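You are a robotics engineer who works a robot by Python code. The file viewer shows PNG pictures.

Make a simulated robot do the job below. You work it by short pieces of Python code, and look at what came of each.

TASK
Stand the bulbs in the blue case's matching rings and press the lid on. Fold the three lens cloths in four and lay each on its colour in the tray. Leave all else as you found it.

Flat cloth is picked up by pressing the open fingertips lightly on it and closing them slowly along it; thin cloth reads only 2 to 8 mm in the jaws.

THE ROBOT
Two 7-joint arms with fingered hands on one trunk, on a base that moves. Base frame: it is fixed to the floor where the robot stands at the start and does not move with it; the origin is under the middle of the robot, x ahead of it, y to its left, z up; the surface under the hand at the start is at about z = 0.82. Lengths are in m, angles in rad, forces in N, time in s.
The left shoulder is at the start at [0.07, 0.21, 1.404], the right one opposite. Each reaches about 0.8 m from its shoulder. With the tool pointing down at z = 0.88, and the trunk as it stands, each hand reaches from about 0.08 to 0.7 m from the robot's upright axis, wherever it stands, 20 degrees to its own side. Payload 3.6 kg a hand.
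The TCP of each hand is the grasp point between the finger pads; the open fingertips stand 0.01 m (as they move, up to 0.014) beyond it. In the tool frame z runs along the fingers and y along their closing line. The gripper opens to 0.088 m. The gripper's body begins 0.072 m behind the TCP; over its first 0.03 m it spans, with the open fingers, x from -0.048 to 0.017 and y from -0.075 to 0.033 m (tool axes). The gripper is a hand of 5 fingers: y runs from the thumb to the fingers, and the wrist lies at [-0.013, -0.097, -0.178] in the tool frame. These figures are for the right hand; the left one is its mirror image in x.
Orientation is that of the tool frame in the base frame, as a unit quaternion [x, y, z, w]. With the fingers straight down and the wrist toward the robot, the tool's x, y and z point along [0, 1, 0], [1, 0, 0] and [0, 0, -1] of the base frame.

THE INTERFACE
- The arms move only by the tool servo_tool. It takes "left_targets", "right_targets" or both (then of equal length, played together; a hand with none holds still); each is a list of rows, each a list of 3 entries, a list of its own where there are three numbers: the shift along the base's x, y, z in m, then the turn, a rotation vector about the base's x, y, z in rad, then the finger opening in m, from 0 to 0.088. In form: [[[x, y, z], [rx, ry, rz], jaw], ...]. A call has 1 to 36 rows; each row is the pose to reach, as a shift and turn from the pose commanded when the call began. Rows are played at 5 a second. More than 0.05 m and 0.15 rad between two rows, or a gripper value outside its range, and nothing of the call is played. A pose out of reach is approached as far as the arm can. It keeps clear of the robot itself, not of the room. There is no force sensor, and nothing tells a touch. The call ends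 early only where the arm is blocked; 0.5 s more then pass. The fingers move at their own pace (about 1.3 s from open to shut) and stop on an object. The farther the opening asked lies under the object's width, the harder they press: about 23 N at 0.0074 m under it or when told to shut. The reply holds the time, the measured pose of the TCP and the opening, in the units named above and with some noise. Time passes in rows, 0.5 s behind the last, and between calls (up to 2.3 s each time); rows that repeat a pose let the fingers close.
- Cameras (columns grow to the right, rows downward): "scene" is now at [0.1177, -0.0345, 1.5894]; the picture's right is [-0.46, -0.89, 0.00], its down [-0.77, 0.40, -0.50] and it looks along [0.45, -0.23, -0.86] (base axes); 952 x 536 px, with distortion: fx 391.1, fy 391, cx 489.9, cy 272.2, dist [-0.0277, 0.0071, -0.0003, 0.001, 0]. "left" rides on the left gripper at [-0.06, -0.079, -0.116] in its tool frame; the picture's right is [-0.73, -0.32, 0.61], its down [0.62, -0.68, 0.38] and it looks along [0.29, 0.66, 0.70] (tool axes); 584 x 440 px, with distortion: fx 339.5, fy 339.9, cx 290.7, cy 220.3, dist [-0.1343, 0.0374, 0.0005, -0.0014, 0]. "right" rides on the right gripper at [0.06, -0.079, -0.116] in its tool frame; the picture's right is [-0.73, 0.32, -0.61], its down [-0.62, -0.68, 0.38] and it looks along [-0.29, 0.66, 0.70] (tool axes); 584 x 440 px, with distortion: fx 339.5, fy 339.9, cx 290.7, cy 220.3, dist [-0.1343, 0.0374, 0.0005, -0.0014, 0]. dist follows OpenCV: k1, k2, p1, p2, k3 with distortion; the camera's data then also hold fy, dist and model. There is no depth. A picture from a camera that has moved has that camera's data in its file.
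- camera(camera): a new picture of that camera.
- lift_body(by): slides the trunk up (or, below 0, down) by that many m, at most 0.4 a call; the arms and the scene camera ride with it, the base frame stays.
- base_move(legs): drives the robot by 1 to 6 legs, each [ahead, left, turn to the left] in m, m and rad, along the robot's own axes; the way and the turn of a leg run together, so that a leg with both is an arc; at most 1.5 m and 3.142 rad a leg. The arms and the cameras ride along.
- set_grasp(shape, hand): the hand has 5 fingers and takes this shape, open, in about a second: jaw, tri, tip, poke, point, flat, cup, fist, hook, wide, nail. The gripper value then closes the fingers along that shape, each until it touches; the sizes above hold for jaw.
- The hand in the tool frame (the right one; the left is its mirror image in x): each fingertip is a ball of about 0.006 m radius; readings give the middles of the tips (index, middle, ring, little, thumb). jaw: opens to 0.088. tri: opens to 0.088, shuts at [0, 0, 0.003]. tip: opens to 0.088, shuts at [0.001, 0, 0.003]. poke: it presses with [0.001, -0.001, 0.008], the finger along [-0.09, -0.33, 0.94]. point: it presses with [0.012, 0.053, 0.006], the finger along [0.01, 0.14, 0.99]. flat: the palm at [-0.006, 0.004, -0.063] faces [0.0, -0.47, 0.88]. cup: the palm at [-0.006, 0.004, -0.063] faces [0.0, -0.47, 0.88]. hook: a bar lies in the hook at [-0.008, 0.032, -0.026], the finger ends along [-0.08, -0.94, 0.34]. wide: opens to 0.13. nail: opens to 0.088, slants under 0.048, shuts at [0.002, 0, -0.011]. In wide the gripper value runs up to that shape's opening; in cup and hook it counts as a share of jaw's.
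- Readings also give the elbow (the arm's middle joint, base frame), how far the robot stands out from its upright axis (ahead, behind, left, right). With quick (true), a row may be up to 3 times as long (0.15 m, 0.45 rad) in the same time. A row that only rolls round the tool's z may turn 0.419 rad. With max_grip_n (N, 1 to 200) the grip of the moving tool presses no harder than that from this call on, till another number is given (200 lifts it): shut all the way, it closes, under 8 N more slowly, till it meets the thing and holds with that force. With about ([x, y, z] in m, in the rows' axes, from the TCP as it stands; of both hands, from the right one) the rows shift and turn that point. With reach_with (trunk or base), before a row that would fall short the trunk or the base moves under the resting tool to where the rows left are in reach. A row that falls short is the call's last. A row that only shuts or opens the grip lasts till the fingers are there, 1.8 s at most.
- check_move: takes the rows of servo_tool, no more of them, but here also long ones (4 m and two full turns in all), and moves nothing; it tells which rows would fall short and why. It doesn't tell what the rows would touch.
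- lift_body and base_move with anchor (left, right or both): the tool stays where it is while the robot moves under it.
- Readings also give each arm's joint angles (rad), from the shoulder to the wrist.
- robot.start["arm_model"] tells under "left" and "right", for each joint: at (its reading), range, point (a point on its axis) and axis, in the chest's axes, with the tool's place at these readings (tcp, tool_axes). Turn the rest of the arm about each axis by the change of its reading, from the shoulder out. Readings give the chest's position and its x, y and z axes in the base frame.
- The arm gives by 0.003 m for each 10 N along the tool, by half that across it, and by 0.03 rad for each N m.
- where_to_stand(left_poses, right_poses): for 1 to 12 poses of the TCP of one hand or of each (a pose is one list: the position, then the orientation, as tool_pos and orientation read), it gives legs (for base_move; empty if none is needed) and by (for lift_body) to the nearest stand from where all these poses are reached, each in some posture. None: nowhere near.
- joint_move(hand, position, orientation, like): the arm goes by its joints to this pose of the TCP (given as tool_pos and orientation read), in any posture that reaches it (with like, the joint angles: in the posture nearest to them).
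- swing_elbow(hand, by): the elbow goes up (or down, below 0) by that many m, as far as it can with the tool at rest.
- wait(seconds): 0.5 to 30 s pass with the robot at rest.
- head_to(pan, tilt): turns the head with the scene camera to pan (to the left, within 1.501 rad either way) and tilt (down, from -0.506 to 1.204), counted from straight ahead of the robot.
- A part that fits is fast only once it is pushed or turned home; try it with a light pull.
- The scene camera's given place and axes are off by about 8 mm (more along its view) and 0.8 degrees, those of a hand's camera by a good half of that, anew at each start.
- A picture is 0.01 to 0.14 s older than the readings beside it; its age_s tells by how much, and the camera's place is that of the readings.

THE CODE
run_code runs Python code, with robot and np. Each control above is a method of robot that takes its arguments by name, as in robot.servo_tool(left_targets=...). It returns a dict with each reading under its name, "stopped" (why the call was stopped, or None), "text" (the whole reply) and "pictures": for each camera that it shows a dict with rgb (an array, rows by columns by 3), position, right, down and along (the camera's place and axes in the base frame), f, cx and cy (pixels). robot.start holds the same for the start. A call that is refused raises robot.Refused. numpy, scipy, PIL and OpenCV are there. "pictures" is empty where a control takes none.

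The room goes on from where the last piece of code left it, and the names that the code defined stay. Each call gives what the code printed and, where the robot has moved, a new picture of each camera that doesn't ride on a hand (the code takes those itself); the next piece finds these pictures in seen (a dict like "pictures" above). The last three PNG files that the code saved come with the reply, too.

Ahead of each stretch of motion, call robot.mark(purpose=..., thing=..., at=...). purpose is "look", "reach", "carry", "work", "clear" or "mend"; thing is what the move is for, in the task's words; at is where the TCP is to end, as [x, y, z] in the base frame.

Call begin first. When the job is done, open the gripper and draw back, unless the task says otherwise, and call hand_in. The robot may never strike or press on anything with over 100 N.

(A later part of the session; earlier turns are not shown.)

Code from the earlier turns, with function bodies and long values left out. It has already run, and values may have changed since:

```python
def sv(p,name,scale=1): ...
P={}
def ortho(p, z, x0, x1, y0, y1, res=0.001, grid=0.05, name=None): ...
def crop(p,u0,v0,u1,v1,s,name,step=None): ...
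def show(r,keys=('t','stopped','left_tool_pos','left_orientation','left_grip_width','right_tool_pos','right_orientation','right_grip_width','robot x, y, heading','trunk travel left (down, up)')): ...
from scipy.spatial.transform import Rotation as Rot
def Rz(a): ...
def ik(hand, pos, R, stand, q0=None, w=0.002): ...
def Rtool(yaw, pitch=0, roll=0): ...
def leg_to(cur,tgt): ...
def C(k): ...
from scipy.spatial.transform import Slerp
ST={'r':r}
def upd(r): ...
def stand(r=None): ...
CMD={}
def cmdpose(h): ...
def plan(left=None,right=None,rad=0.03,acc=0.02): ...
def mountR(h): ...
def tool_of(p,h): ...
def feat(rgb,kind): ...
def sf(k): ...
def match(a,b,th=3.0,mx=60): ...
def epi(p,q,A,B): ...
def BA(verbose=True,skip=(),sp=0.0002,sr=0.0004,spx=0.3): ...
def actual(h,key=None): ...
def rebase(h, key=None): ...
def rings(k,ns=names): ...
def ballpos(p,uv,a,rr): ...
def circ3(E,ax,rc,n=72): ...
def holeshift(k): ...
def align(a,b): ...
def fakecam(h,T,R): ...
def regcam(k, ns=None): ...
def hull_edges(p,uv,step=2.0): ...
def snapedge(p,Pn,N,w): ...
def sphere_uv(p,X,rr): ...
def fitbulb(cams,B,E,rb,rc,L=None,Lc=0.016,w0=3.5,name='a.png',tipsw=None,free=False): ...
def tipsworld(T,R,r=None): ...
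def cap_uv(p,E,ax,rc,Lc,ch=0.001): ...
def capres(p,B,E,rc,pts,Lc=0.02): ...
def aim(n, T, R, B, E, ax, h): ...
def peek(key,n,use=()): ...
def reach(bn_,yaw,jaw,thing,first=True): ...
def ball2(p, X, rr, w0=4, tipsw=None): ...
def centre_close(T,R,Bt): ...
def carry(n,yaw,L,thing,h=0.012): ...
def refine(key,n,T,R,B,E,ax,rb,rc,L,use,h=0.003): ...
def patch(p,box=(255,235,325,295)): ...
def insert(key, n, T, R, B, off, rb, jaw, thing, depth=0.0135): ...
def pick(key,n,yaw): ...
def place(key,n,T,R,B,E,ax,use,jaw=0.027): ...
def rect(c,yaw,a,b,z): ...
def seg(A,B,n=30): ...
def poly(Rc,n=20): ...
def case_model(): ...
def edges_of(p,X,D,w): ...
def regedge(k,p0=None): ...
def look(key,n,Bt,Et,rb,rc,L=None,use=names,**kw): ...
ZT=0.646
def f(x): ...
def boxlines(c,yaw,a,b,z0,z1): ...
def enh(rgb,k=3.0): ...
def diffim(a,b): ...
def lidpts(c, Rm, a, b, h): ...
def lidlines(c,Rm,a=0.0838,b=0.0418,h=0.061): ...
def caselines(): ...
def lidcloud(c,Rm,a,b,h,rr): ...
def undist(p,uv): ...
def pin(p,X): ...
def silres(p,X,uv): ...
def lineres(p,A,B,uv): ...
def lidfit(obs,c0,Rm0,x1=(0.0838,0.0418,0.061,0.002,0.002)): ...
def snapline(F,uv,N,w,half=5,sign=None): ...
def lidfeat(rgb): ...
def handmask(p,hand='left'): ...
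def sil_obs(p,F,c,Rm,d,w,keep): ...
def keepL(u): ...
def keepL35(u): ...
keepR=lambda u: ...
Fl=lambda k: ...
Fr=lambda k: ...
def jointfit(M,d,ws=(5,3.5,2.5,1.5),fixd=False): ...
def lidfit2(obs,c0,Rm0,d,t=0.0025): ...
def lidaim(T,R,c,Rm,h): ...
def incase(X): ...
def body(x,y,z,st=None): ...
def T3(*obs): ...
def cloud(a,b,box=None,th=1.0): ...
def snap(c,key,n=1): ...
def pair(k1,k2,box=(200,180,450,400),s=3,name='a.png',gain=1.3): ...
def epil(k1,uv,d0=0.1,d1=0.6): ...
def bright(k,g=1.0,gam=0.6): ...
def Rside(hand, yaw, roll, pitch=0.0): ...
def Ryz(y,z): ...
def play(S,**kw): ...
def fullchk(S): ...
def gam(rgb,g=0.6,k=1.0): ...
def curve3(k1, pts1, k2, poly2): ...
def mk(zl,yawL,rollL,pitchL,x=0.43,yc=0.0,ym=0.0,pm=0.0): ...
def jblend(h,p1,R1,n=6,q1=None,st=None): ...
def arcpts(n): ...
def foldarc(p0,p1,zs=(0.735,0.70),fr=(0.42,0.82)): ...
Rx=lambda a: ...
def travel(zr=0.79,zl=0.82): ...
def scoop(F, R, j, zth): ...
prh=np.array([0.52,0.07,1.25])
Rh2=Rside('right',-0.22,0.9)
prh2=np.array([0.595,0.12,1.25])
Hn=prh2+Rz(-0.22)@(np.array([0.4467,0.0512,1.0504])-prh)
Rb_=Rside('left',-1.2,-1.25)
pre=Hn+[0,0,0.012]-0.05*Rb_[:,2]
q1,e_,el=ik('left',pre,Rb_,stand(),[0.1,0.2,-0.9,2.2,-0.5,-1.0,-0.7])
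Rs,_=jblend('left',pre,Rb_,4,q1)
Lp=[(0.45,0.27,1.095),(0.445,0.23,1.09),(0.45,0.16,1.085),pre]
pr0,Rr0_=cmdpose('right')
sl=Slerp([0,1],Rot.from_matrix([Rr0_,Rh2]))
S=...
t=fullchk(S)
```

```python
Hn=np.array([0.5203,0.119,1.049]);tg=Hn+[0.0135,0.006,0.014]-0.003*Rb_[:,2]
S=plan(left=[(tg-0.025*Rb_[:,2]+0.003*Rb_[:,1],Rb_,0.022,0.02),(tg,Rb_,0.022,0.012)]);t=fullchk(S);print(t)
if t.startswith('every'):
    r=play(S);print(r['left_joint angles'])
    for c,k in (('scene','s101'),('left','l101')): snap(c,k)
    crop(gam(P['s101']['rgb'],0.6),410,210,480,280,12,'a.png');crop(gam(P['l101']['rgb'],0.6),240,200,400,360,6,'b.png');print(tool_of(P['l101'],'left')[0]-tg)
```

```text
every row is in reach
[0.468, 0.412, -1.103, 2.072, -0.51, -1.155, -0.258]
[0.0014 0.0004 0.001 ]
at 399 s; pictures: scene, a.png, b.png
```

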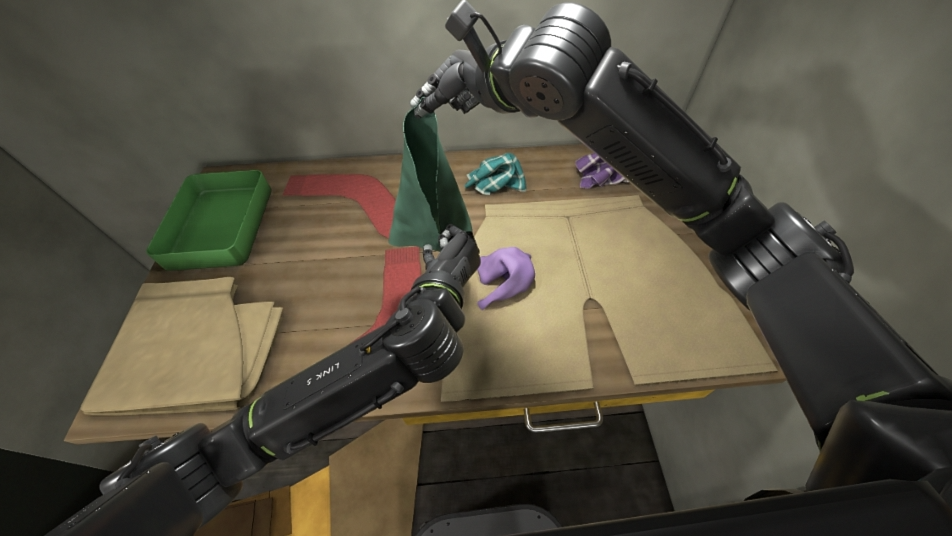

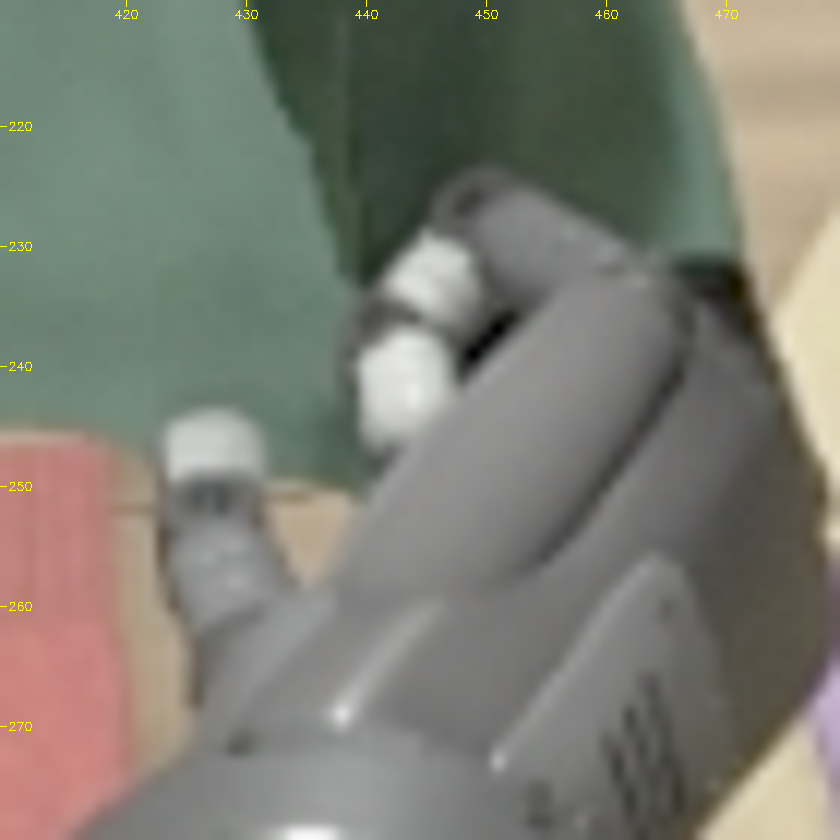

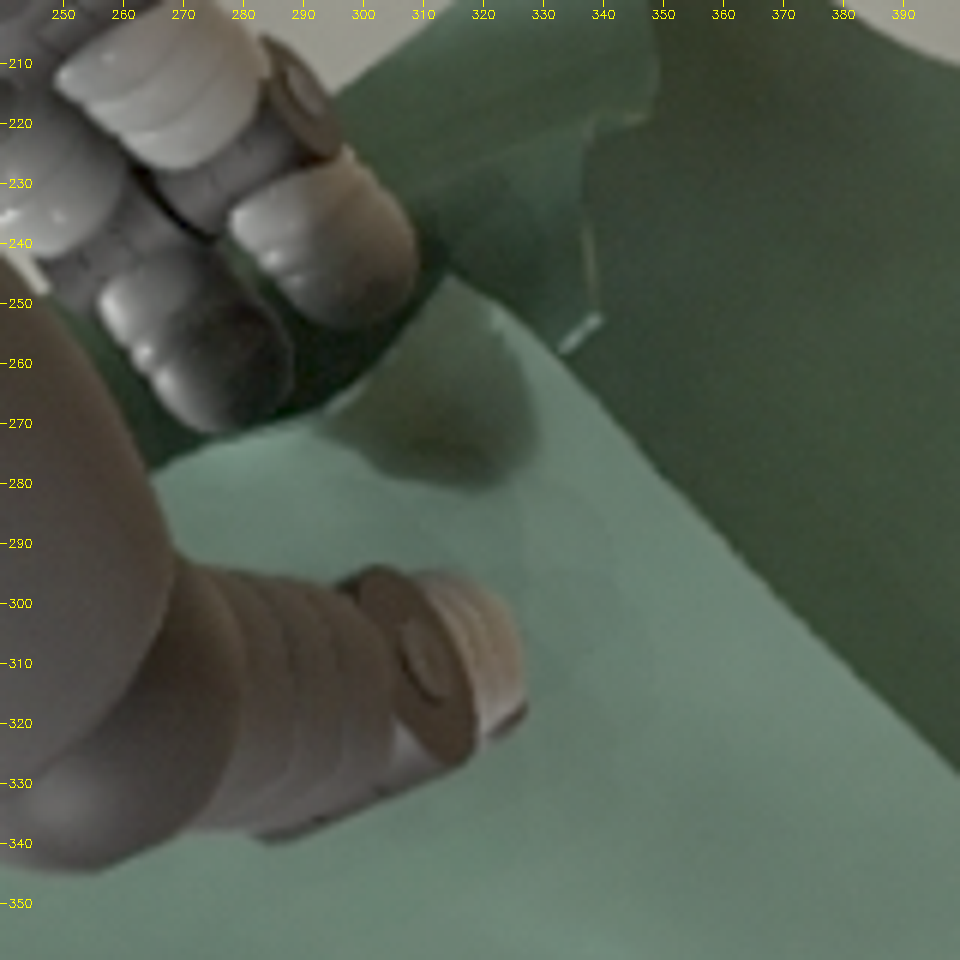

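```python
robot.mark(purpose='work',thing='green lens cloth',at=body(0.45,0.1,1.16).tolist())
p0,R0=cmdpose('left')
r=play({'left':[(p0+0.003*R0[:,2],R0,0.012)]+[(p0+0.004*R0[:,2],R0,0.0)]*4},max_grip_n=12);print(r['left_grip_width'],r['left_fingertips'])
snap('left','l102');crop(gam(P['l102']['rgb'],0.6),240,200,400,360,6,'b.png')
pl0=cmdpose('left')[0];pr0=cmdpose('right')[0];hd=stand()[2]
pl=body(0.45,0.10,1.15);pr=body(0.45,-0.10,1.15)
RLh=Rtool(hd-1.65,0.15);RRh=Rside('right',hd,0.6)
L,Rr=arcpts(5)
sl=Slerp([0,1],Rot.from_matrix([cmdpose('left')[1],RLh]));sr=Slerp([0,1],Rot.from_matrix([cmdpose('right')[1],RRh]))
S=plan(left=[(L[i],sl((i+1)/5).as_matrix(),0.0,0.03) for i in range(5)],right=[(Rr[i],sr((i+1)/5).as_matrix(),0.0,0.03) for i in range(5)])
print(np.round(L,3),np.round(Rr,3));print(len(S['left']),fullchk(S))
```

```text
0.0001 [[-0.0087, -0.0005, 0.0026], [0.008, 0.0012, 0.0042], [0.0213, -0.0066, -0.05], [0.0304, -0.0063, -0.055], [0.0001, -0.0043, 0.0033]]
[[0.519 0.144 1.066]
 [0.506 0.168 1.08 ]
 [0.497 0.188 1.103]
 [0.488 0.198 1.129]
 [0.476 0.199 1.15 ]] [[ 0.572  0.092  1.244]
 [ 0.546  0.058  1.228]
 [ 0.516  0.029  1.202]
 [ 0.487  0.01   1.173]
 [ 0.46  -0.001  1.15 ]]
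18 every row is in reach
at 402 s; pictures: scene, b.png
```

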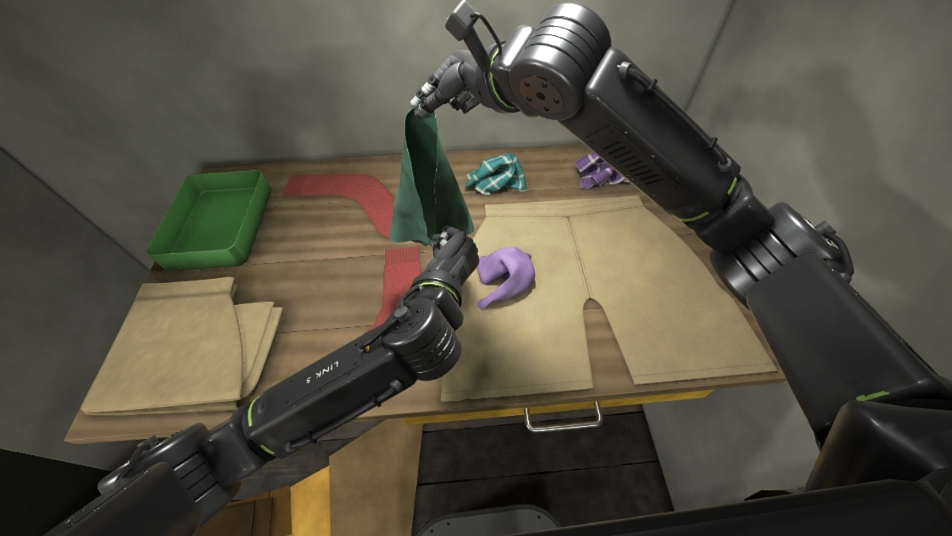

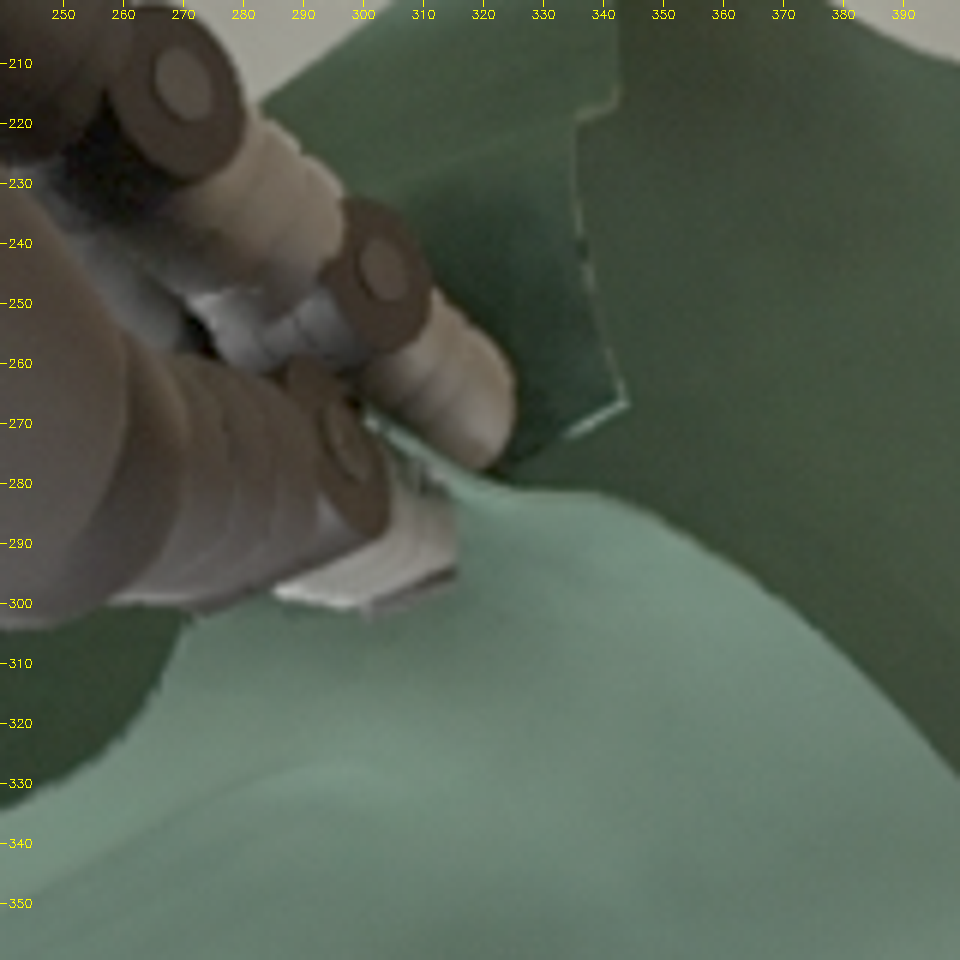

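```python
r=play(S);show(r);print(r['left_joint angles'],r['right_joint angles'],r['stands out'])
for c,k in (('scene','s103'),('left','l103'),('right','r103')): snap(c,k)
crop(gam(P['s103']['rgb'],0.7),330,170,620,400,4,'a.png');sv(gam(P['l103']['rgb'],0.7),'b.png',1.5);sv(gam(P['r103']['rgb'],0.7),'c.png',1.5)
```

```text
{'t': 408.8, 'stopped': None, 'left_tool_pos': [0.4763, 0.1975, 1.1503], 'left_orientation': [0.994, -0.081, -0.007, 0.079], 'left_grip_width': 0.0001, 'right_tool_pos': [0.4599, -0.0004, 1.1484], 'right_orientation': [0.703, 0.647, 0.216, -0.2], 'right_grip_width': 0.0001, 'robot x, y, heading': [0.0194, 0.136, -0.082], 'trunk travel left (down, up)': [-0.861, 0.079]}
[1.115, 0.853, -1.025, 1.88, 1.88, -1.232, -0.761] [0.766, 1.004, -0.805, 2.36, 0.892, -1.134, 1.393] [0.525, 0.267, 0.501, 0.53]
at 409 s; pictures: scene, a.png, b.png, c.png
```

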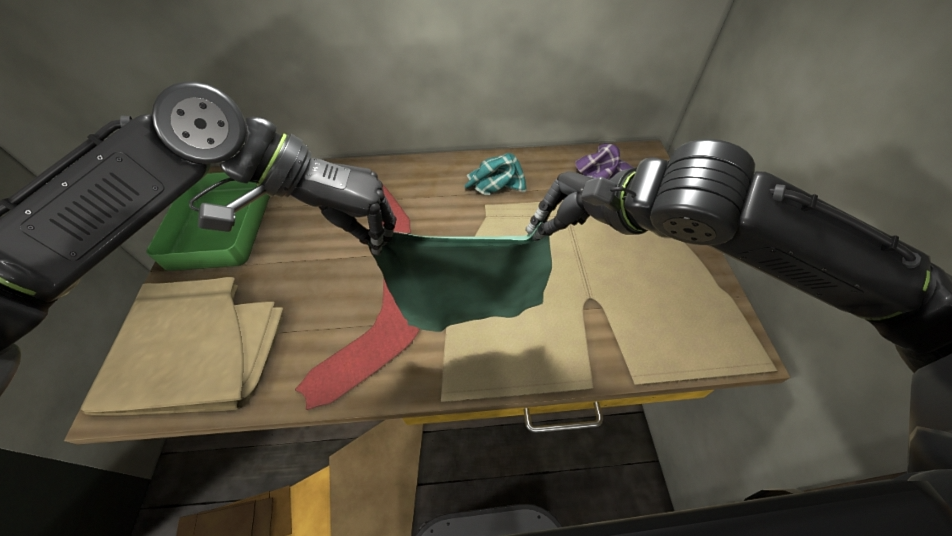

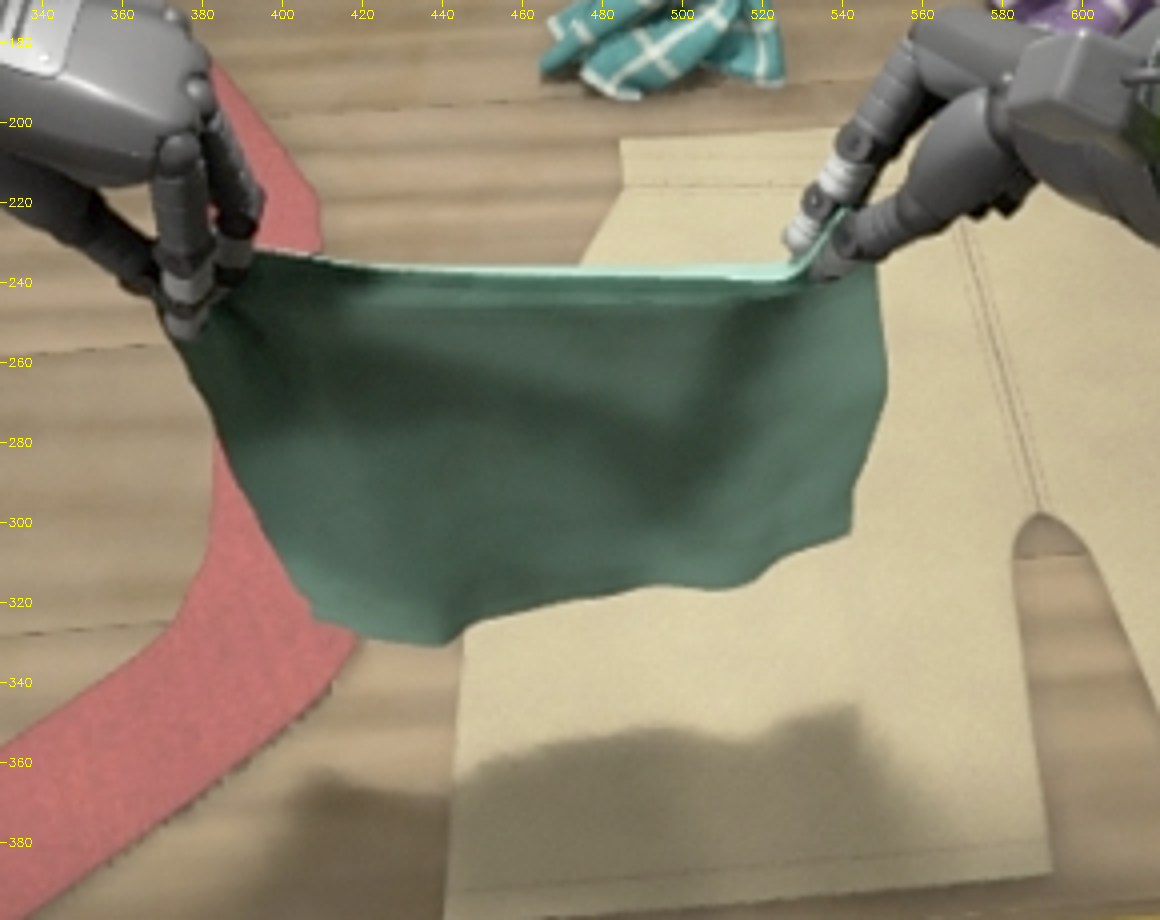

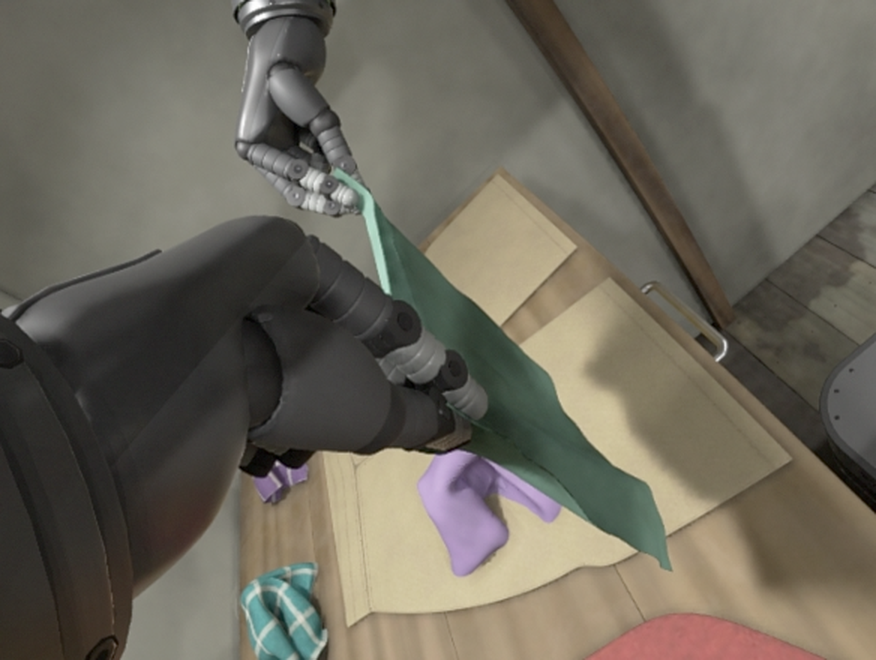

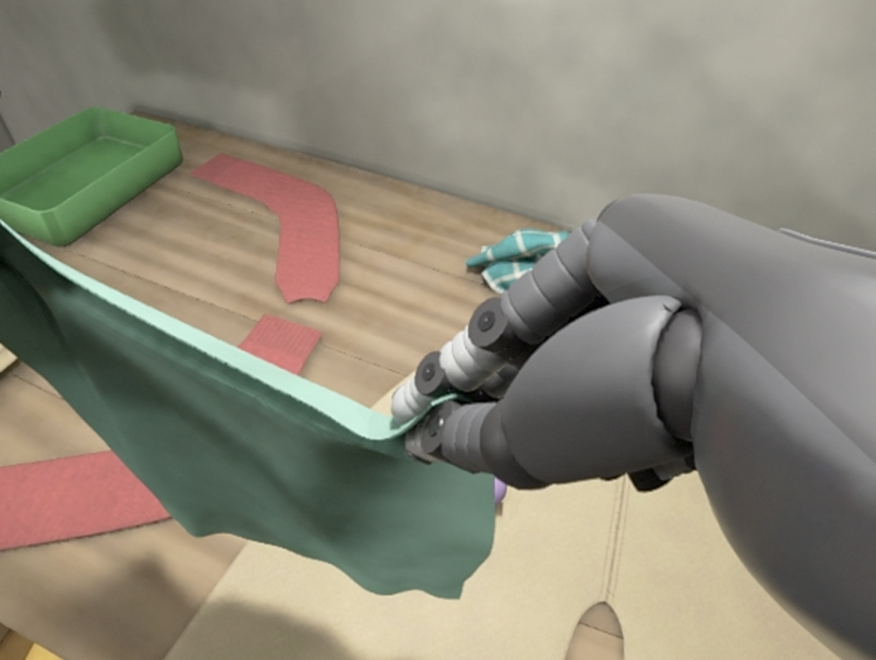

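```python
print('BL',T3(('s103',407,324),('l103',447,380)),'BR',T3(('s103',542,303),('r103',306,398)))
cur=stand()[:3];w1=(-0.46,0.12,0.5);w2=(-0.67,0.325,1.555)
robot.mark(purpose='carry',thing='green lens cloth',at=[-0.77,0.77,0.92])
r=upd(robot.base_move(legs=[leg_to(cur,w1),leg_to(w1,w2)]));CMD.clear();show(r)
if not r['stopped']:
    r=upd(robot.lift_body(by=-0.235));CMD.clear();show(r);print(r['chest position'],r['stands out'])
for c,k in (('scene','s104'),('left','l104'),('right','r104')): snap(c,k)
sv(P['l104'],'b.png',1.4);sv(P['r104'],'c.png',1.4)
```

```text
BL (array([0.4866, 0.199 , 0.922 ]), np.float64(0.0)) BR (array([ 0.4689, -0.0318,  0.9479]), np.float64(1.0))
{'t': 414.3, 'stopped': None, 'left_tool_pos': [-0.7659, 0.7738, 1.1503], 'left_orientation': [0.737, 0.672, 0.053, 0.06], 'left_grip_width': 0.0001, 'right_tool_pos': [-0.5671, 0.7707, 1.1487], 'right_orientation': [0.006, 0.956, 0.0, -0.293], 'right_grip_width': 0.0001, 'robot x, y, heading': [-0.672, 0.3181, 1.566], 'trunk travel left (down, up)': [-0.861, 0.079]}
{'t': 417.9, 'stopped': None, 'left_tool_pos': [-0.7628, 0.7719, 0.9165], 'left_orientation': [0.737, 0.671, 0.054, 0.061], 'left_grip_width': 0.0001, 'right_tool_pos': [-0.5661, 0.771, 0.9135], 'right_orientation': [0.005, 0.955, 0.001, -0.295], 'right_grip_width': 0.0001, 'robot x, y, heading': [-0.672, 0.3181, 1.566], 'trunk travel left (down, up)': [-0.626, 0.314]}
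[-0.6722, 0.3252, 1.0921] [0.525, 0.267, 0.501, 0.529]
at 418 s; pictures: scene, b.png, c.png
```

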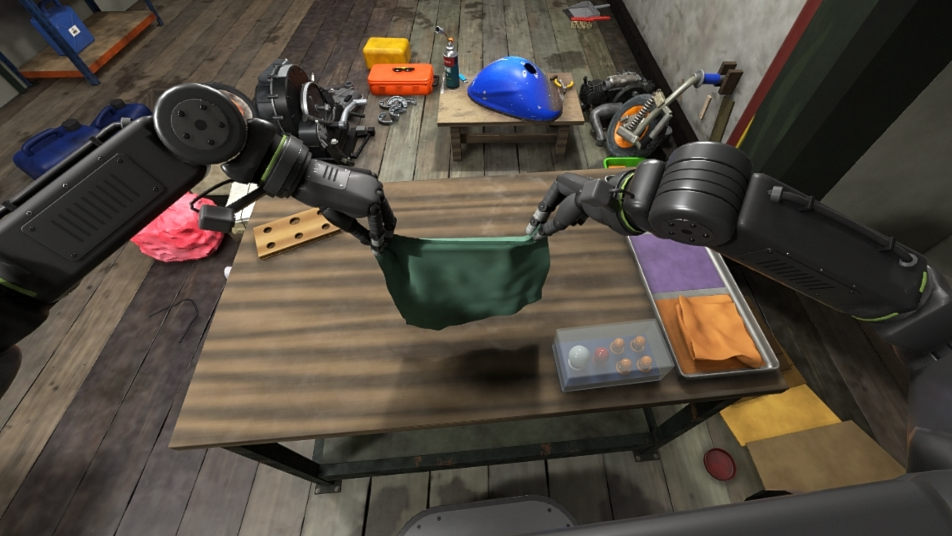

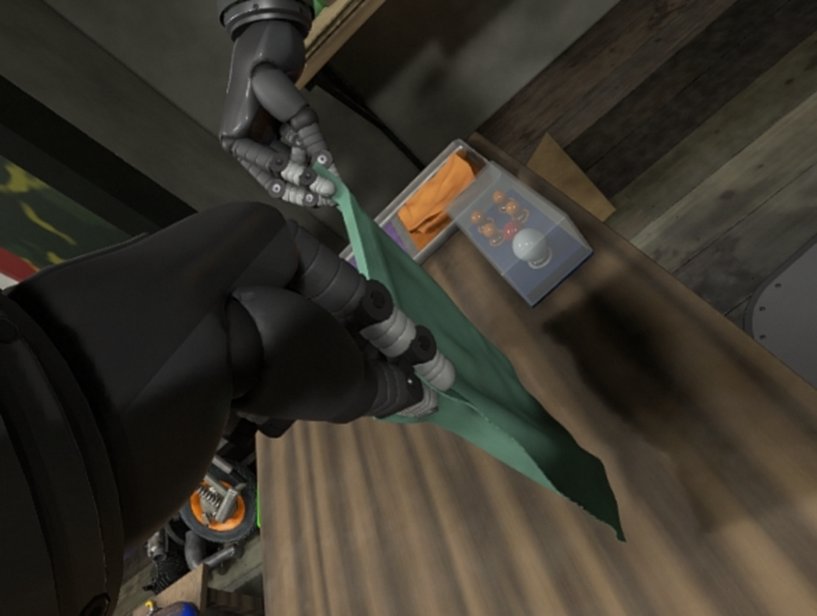

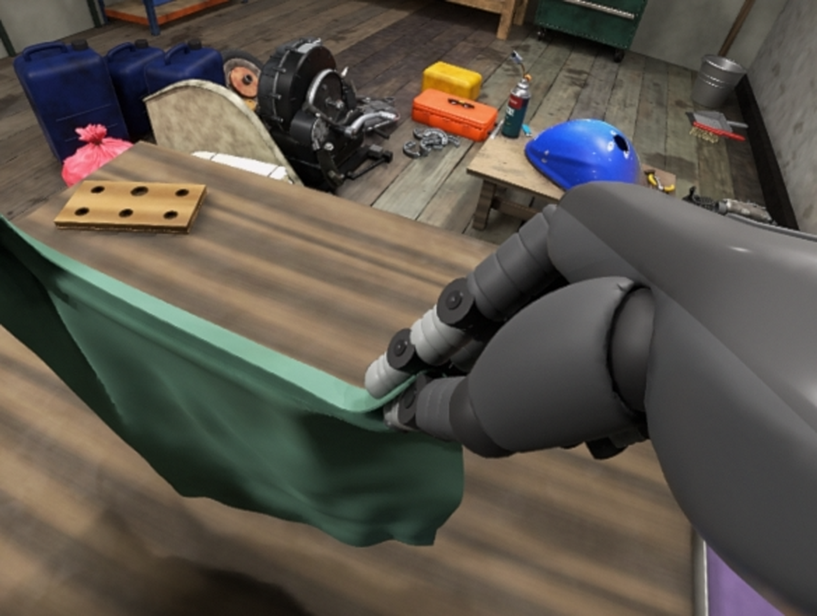

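```python
RLc=cmdpose('left')[1];RRc=Rside('right',1.566,0.7)
xl,xr=-0.797,-0.603
pts=[(0.885,0.905,0.035),(0.875,0.85,0.02),(0.695,0.728,0.02)]
robot.mark(purpose='work',thing='green lens cloth',at=[xl,0.695,0.728])
S=plan(left=[((xl,y,z+0.005),RLc,0.0,v) for y,z,v in pts],right=[((xr,y,z-0.005),RRc,0.0,v) for y,z,v in pts],rad=0.03,acc=0.01)
t=fullchk(S);print(len(S['left']),t)
if t.startswith('every'):
    r=play(S);show(r)
    for c,k in (('scene','s105'),('left','l105'),('right','r105')): snap(c,k)
    ortho(C('s105'),ZT+0.002,-0.92,-0.48,0.60,0.98,0.0005,0.05,'a.png')
    sv(gam(P['l105']['rgb'],0.8),'b.png',1.4);sv(gam(P['r105']['rgb'],0.8),'c.png',1.4)
```

```text
19 every row is in reach
{'t': 422.9, 'stopped': None, 'left_tool_pos': [-0.7982, 0.6956, 0.7305], 'left_orientation': [0.737, 0.671, 0.054, 0.061], 'left_grip_width': 0.0001, 'right_tool_pos': [-0.6014, 0.6946, 0.7213], 'right_orientation': [0.005, 0.939, 0.001, -0.343], 'right_grip_width': 0.0001, 'robot x, y, heading': [-0.672, 0.3181, 1.566], 'trunk travel left (down, up)': [-0.626, 0.314]}
at 423 s; pictures: scene, a.png, b.png, c.png
```

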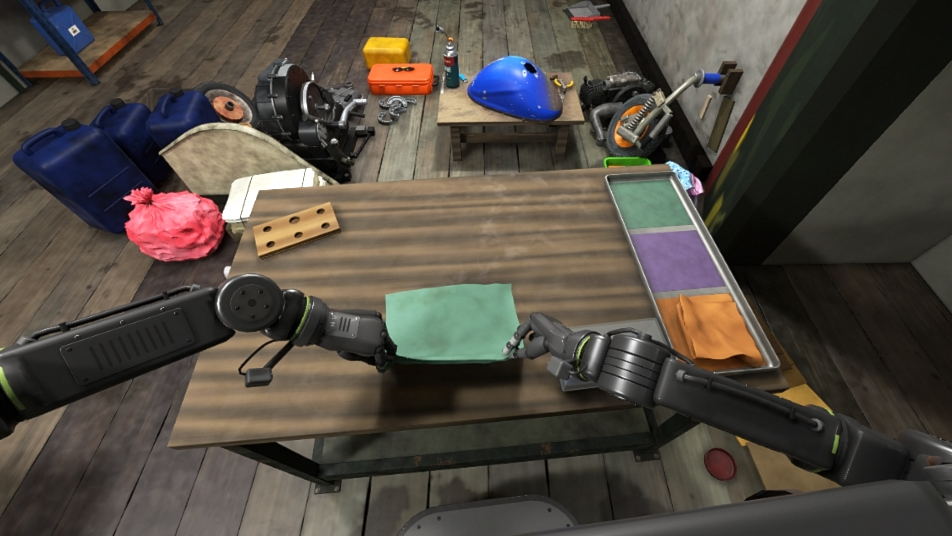

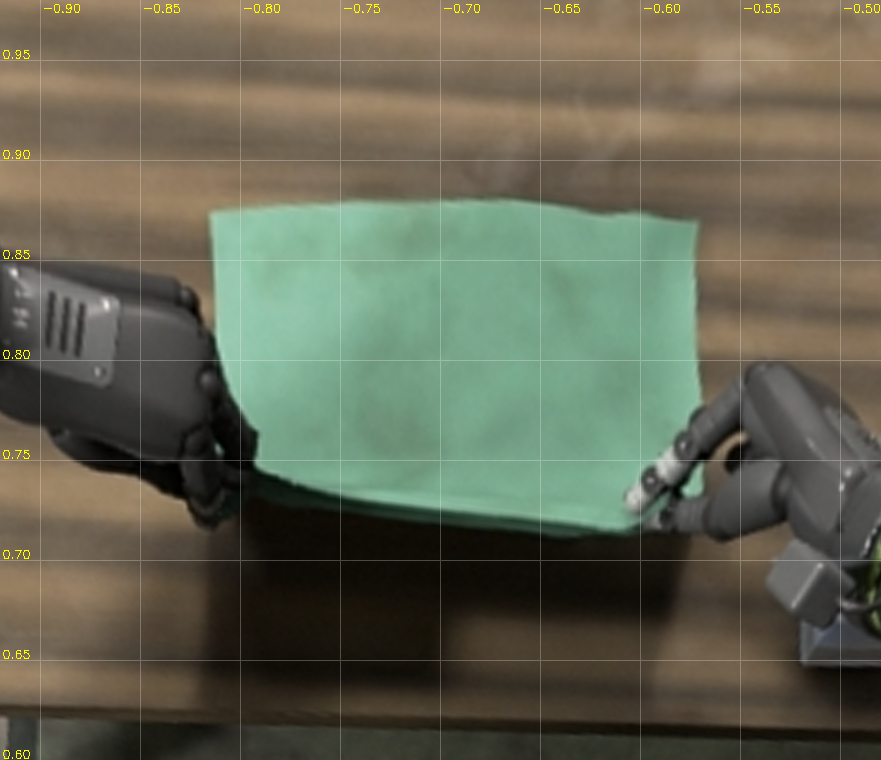

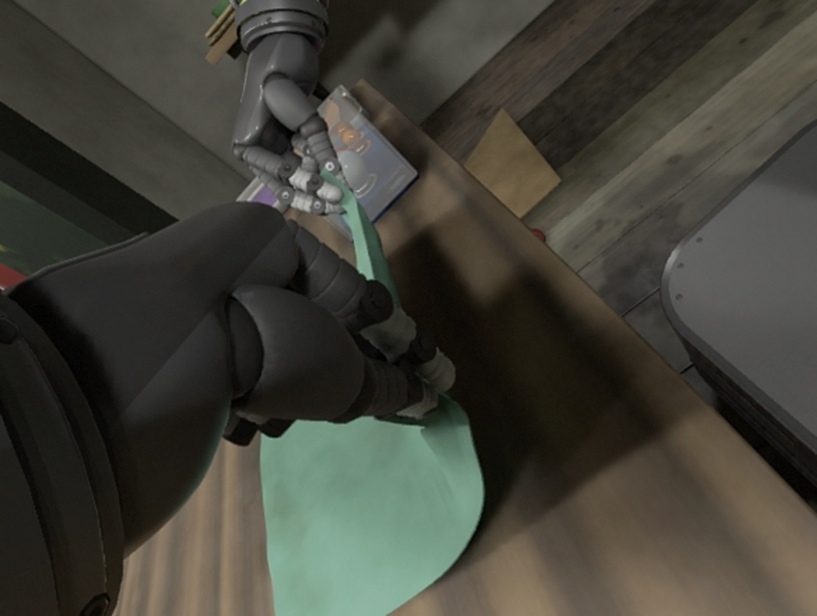

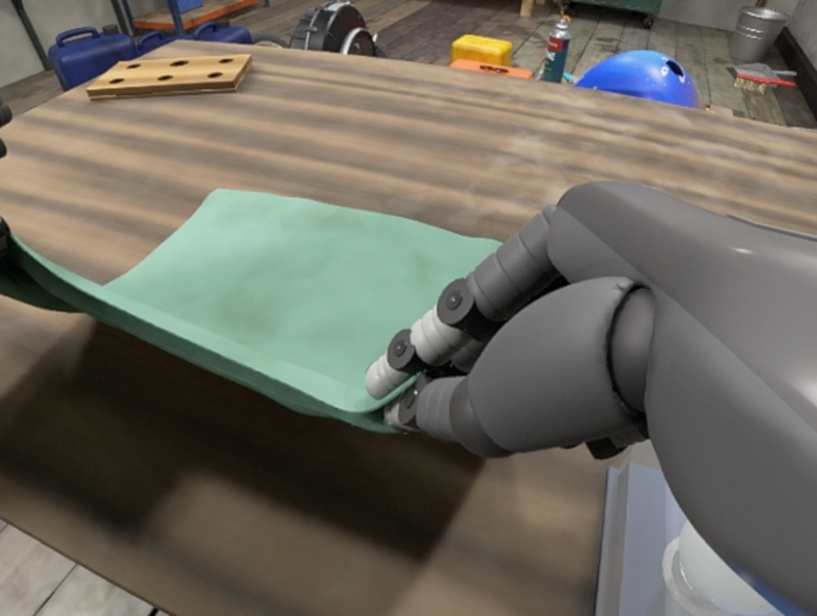

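```python
tl=np.array([-0.794,0.858,ZT+0.016]);tr=np.array([-0.594,0.853,ZT+0.019])
RLf=Rtool(1.566-1.75,0.2);RRf=Rside('right',1.566-0.05,0.55,-0.3)
A=foldarc(cmdpose('left')[0],tl,zs=(0.738,0.70));B=foldarc(cmdpose('right')[0],tr,zs=(0.738,0.705))
sl=Slerp([0,1],Rot.from_matrix([RLc,RLf]));sr=Slerp([0,1],Rot.from_matrix([RRc,RRf]))
robot.mark(purpose='work',thing='green lens cloth',at=tl.tolist())
S=plan(left=[(A[0],sl(0.4).as_matrix(),0,0.022),(A[1],sl(0.85).as_matrix(),0,0.022),(A[2],RLf,0,0.015)],right=[(B[0],sr(0.4).as_matrix(),0,0.022),(B[1],sr(0.85).as_matrix(),0,0.022),(B[2],RRf,0,0.015)],rad=0.04,acc=0.01)
t=fullchk(S);print(len(S['left']),t)
if t.startswith('every'):
    r=play(S);show(r)
    for c,k in (('scene','s106'),('left','l106'),('right','r106')): snap(c,k)
    print(tool_of(P['l106'],'left')[0],tool_of(P['r106'],'right')[0])
    ortho(C('s106'),ZT+0.003,-0.92,-0.48,0.60,0.98,0.0005,0.05,'a.png')
    sv(gam(P['l106']['rgb'],0.8),'b.png',1.6);sv(gam(P['r106']['rgb'],0.8),'c.png',1.6)
```

```text
11 every row is in reach
{'t': 425.6, 'stopped': None, 'left_tool_pos': [-0.7948, 0.8591, 0.6624], 'left_orientation': [0.764, 0.637, 0.065, 0.079], 'left_grip_width': 0.0001, 'right_tool_pos': [-0.5939, 0.8534, 0.6659], 'right_orientation': [-0.013, 0.952, -0.135, -0.275], 'right_grip_width': 0.0001, 'robot x, y, heading': [-0.672, 0.318, 1.566], 'trunk travel left (down, up)': [-0.626, 0.314]}
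[-0.7944  0.8591  0.6629] [-0.592   0.8539  0.6653]
at 426 s; pictures: scene, a.png, b.png, c.png
```

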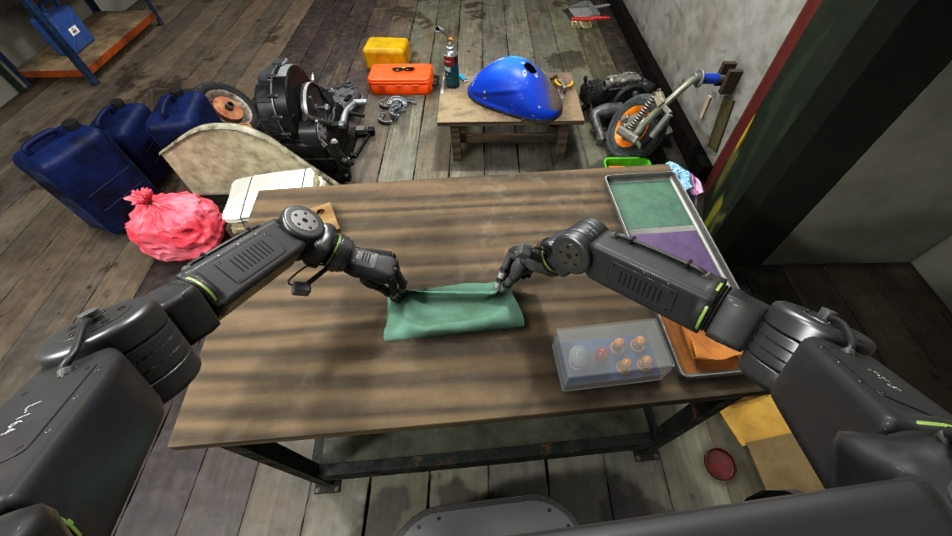

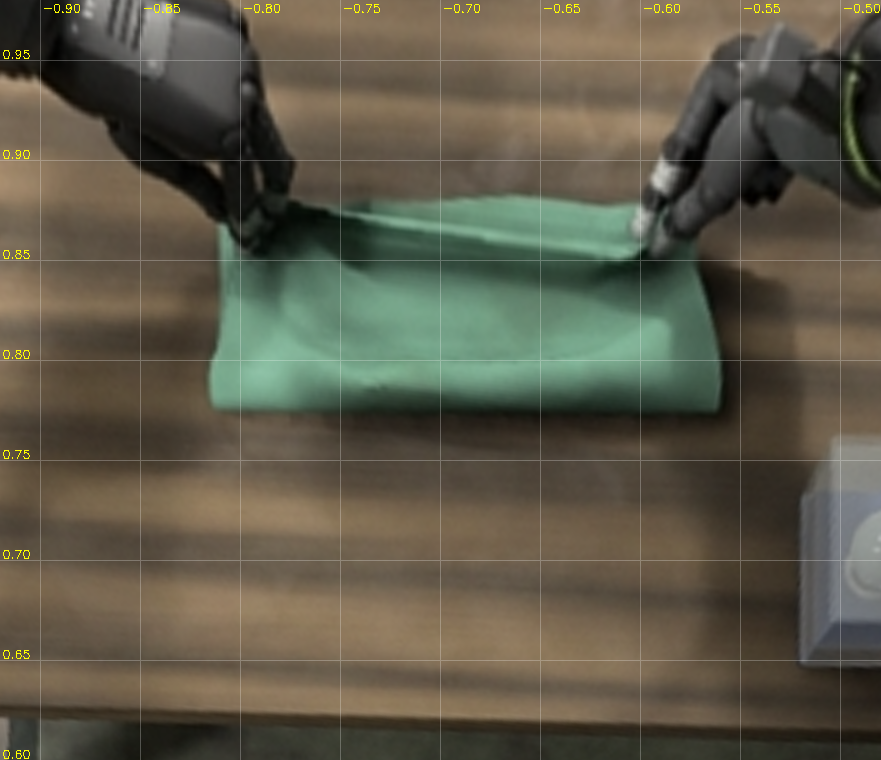

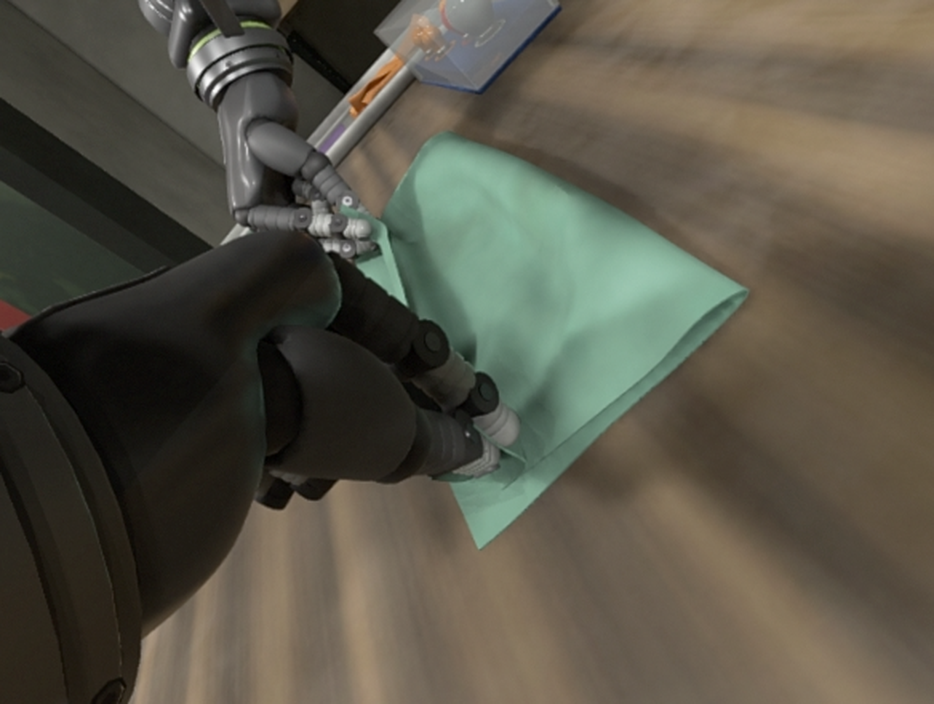

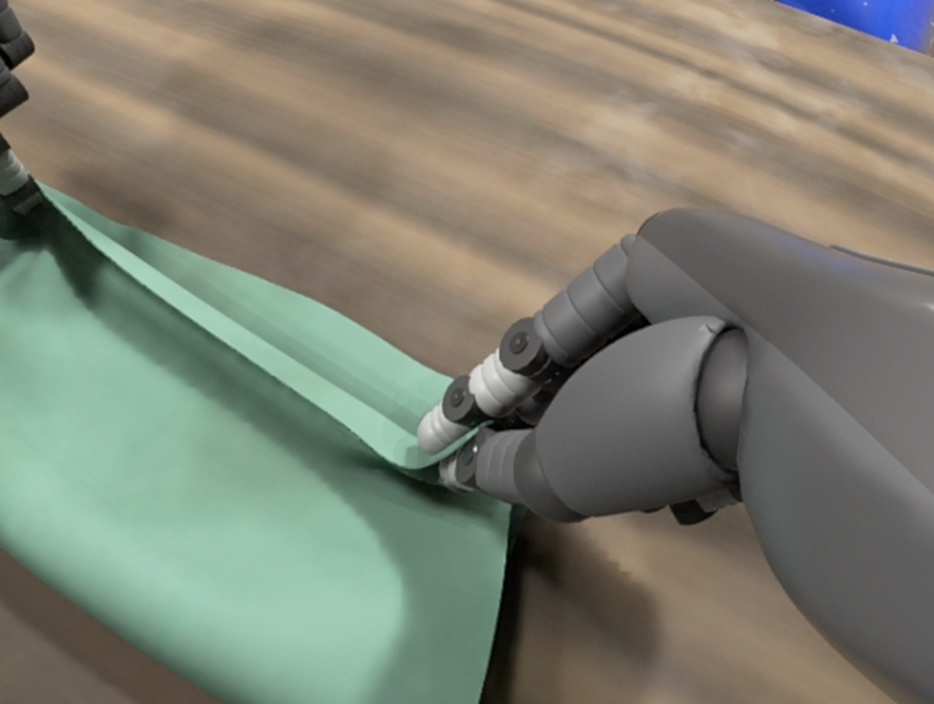

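```python
robot.mark(purpose='clear',thing='green lens cloth',at=[-0.90,0.86,0.76])
pl,Rl=cmdpose('left');pr,Rr=cmdpose('right')
Rr2=Rside('right',1.566-0.05,0.5,-0.55)
S={'left':[(pl+[0.001,0,0],Rl,0.0),(pl+[0.002,0,0],Rl,0.0),(pl+[0.002,0,0],Rl,0.015),(pl+[0.0,0,0.001],Rl,0.03),(pl+[0,0,0.001],Rl,0.03)],
   'right':[(pr+[-0.001,0.001,0],Rside('right',1.516,0.525,-0.425),0.0),(pr+[-0.002,0.002,0],Rr2,0.0),(pr+[-0.002,0.003,0.002],Rr2,0.012),(pr+[-0.002,0.005,0.005],Rr2,0.022),(pr+[-0.002,0.005,0.005],Rr2,0.022)]}
play(S)
S=plan(left=[(pl+[-0.04,0.018,0.004],Rl,0.03,0.012),(pl+[-0.06,0.02,0.04],Rl,0.035,0.03),((-0.93,0.82,0.76),Rtool(-0.05,0.05),0.045)],
       right=[(pr+[0.022,0.04,0.005],Rr2,0.022,0.012),(pr+[0.03,0.05,0.045],Rside('right',1.75,0.35,-0.3),0.035,0.03),((-0.56,0.83,0.77),Rtool(np.pi-0.3,0.1),0.06)],rad=0.015)
t=fullchk(S);print(len(S['left']),t)
if t.startswith('every'):
    r=play(S);show(r);print(r['left_joint angles'],r['right_joint angles'])
    for c,k in (('scene','s107'),('left','l107'),('right','r107')): snap(c,k)
    ortho(C('s107'),ZT+0.003,-0.92,-0.48,0.60,0.98,0.0005,0.05,'a.png')
    sv(gam(P['l107']['rgb'],0.8),'b.png',1.6);sv(gam(P['r107']['rgb'],0.8),'c.png',1.6)
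```

```text
18 every row is in reach
{'t': 431.3, 'stopped': None, 'left_tool_pos': [-0.9319, 0.8212, 0.7582], 'left_orientation': [0.725, 0.689, 0.016, 0.017], 'left_grip_width': 0.0439, 'right_tool_pos': [-0.5578, 0.8299, 0.7706], 'right_orientation': [-0.591, 0.805, 0.04, -0.028], 'right_grip_width': 0.0591, 'robot x, y, heading': [-0.672, 0.3181, 1.566], 'trunk travel left (down, up)': [-0.626, 0.314]}
[1.086, 1.0, -1.356, 1.405, 2.056, -1.157, -1.445] [0.894, 0.785, -1.114, 1.677, 1.518, -0.922, -0.637]
at 431 s; pictures: scene, a.png, b.png, c.png
```

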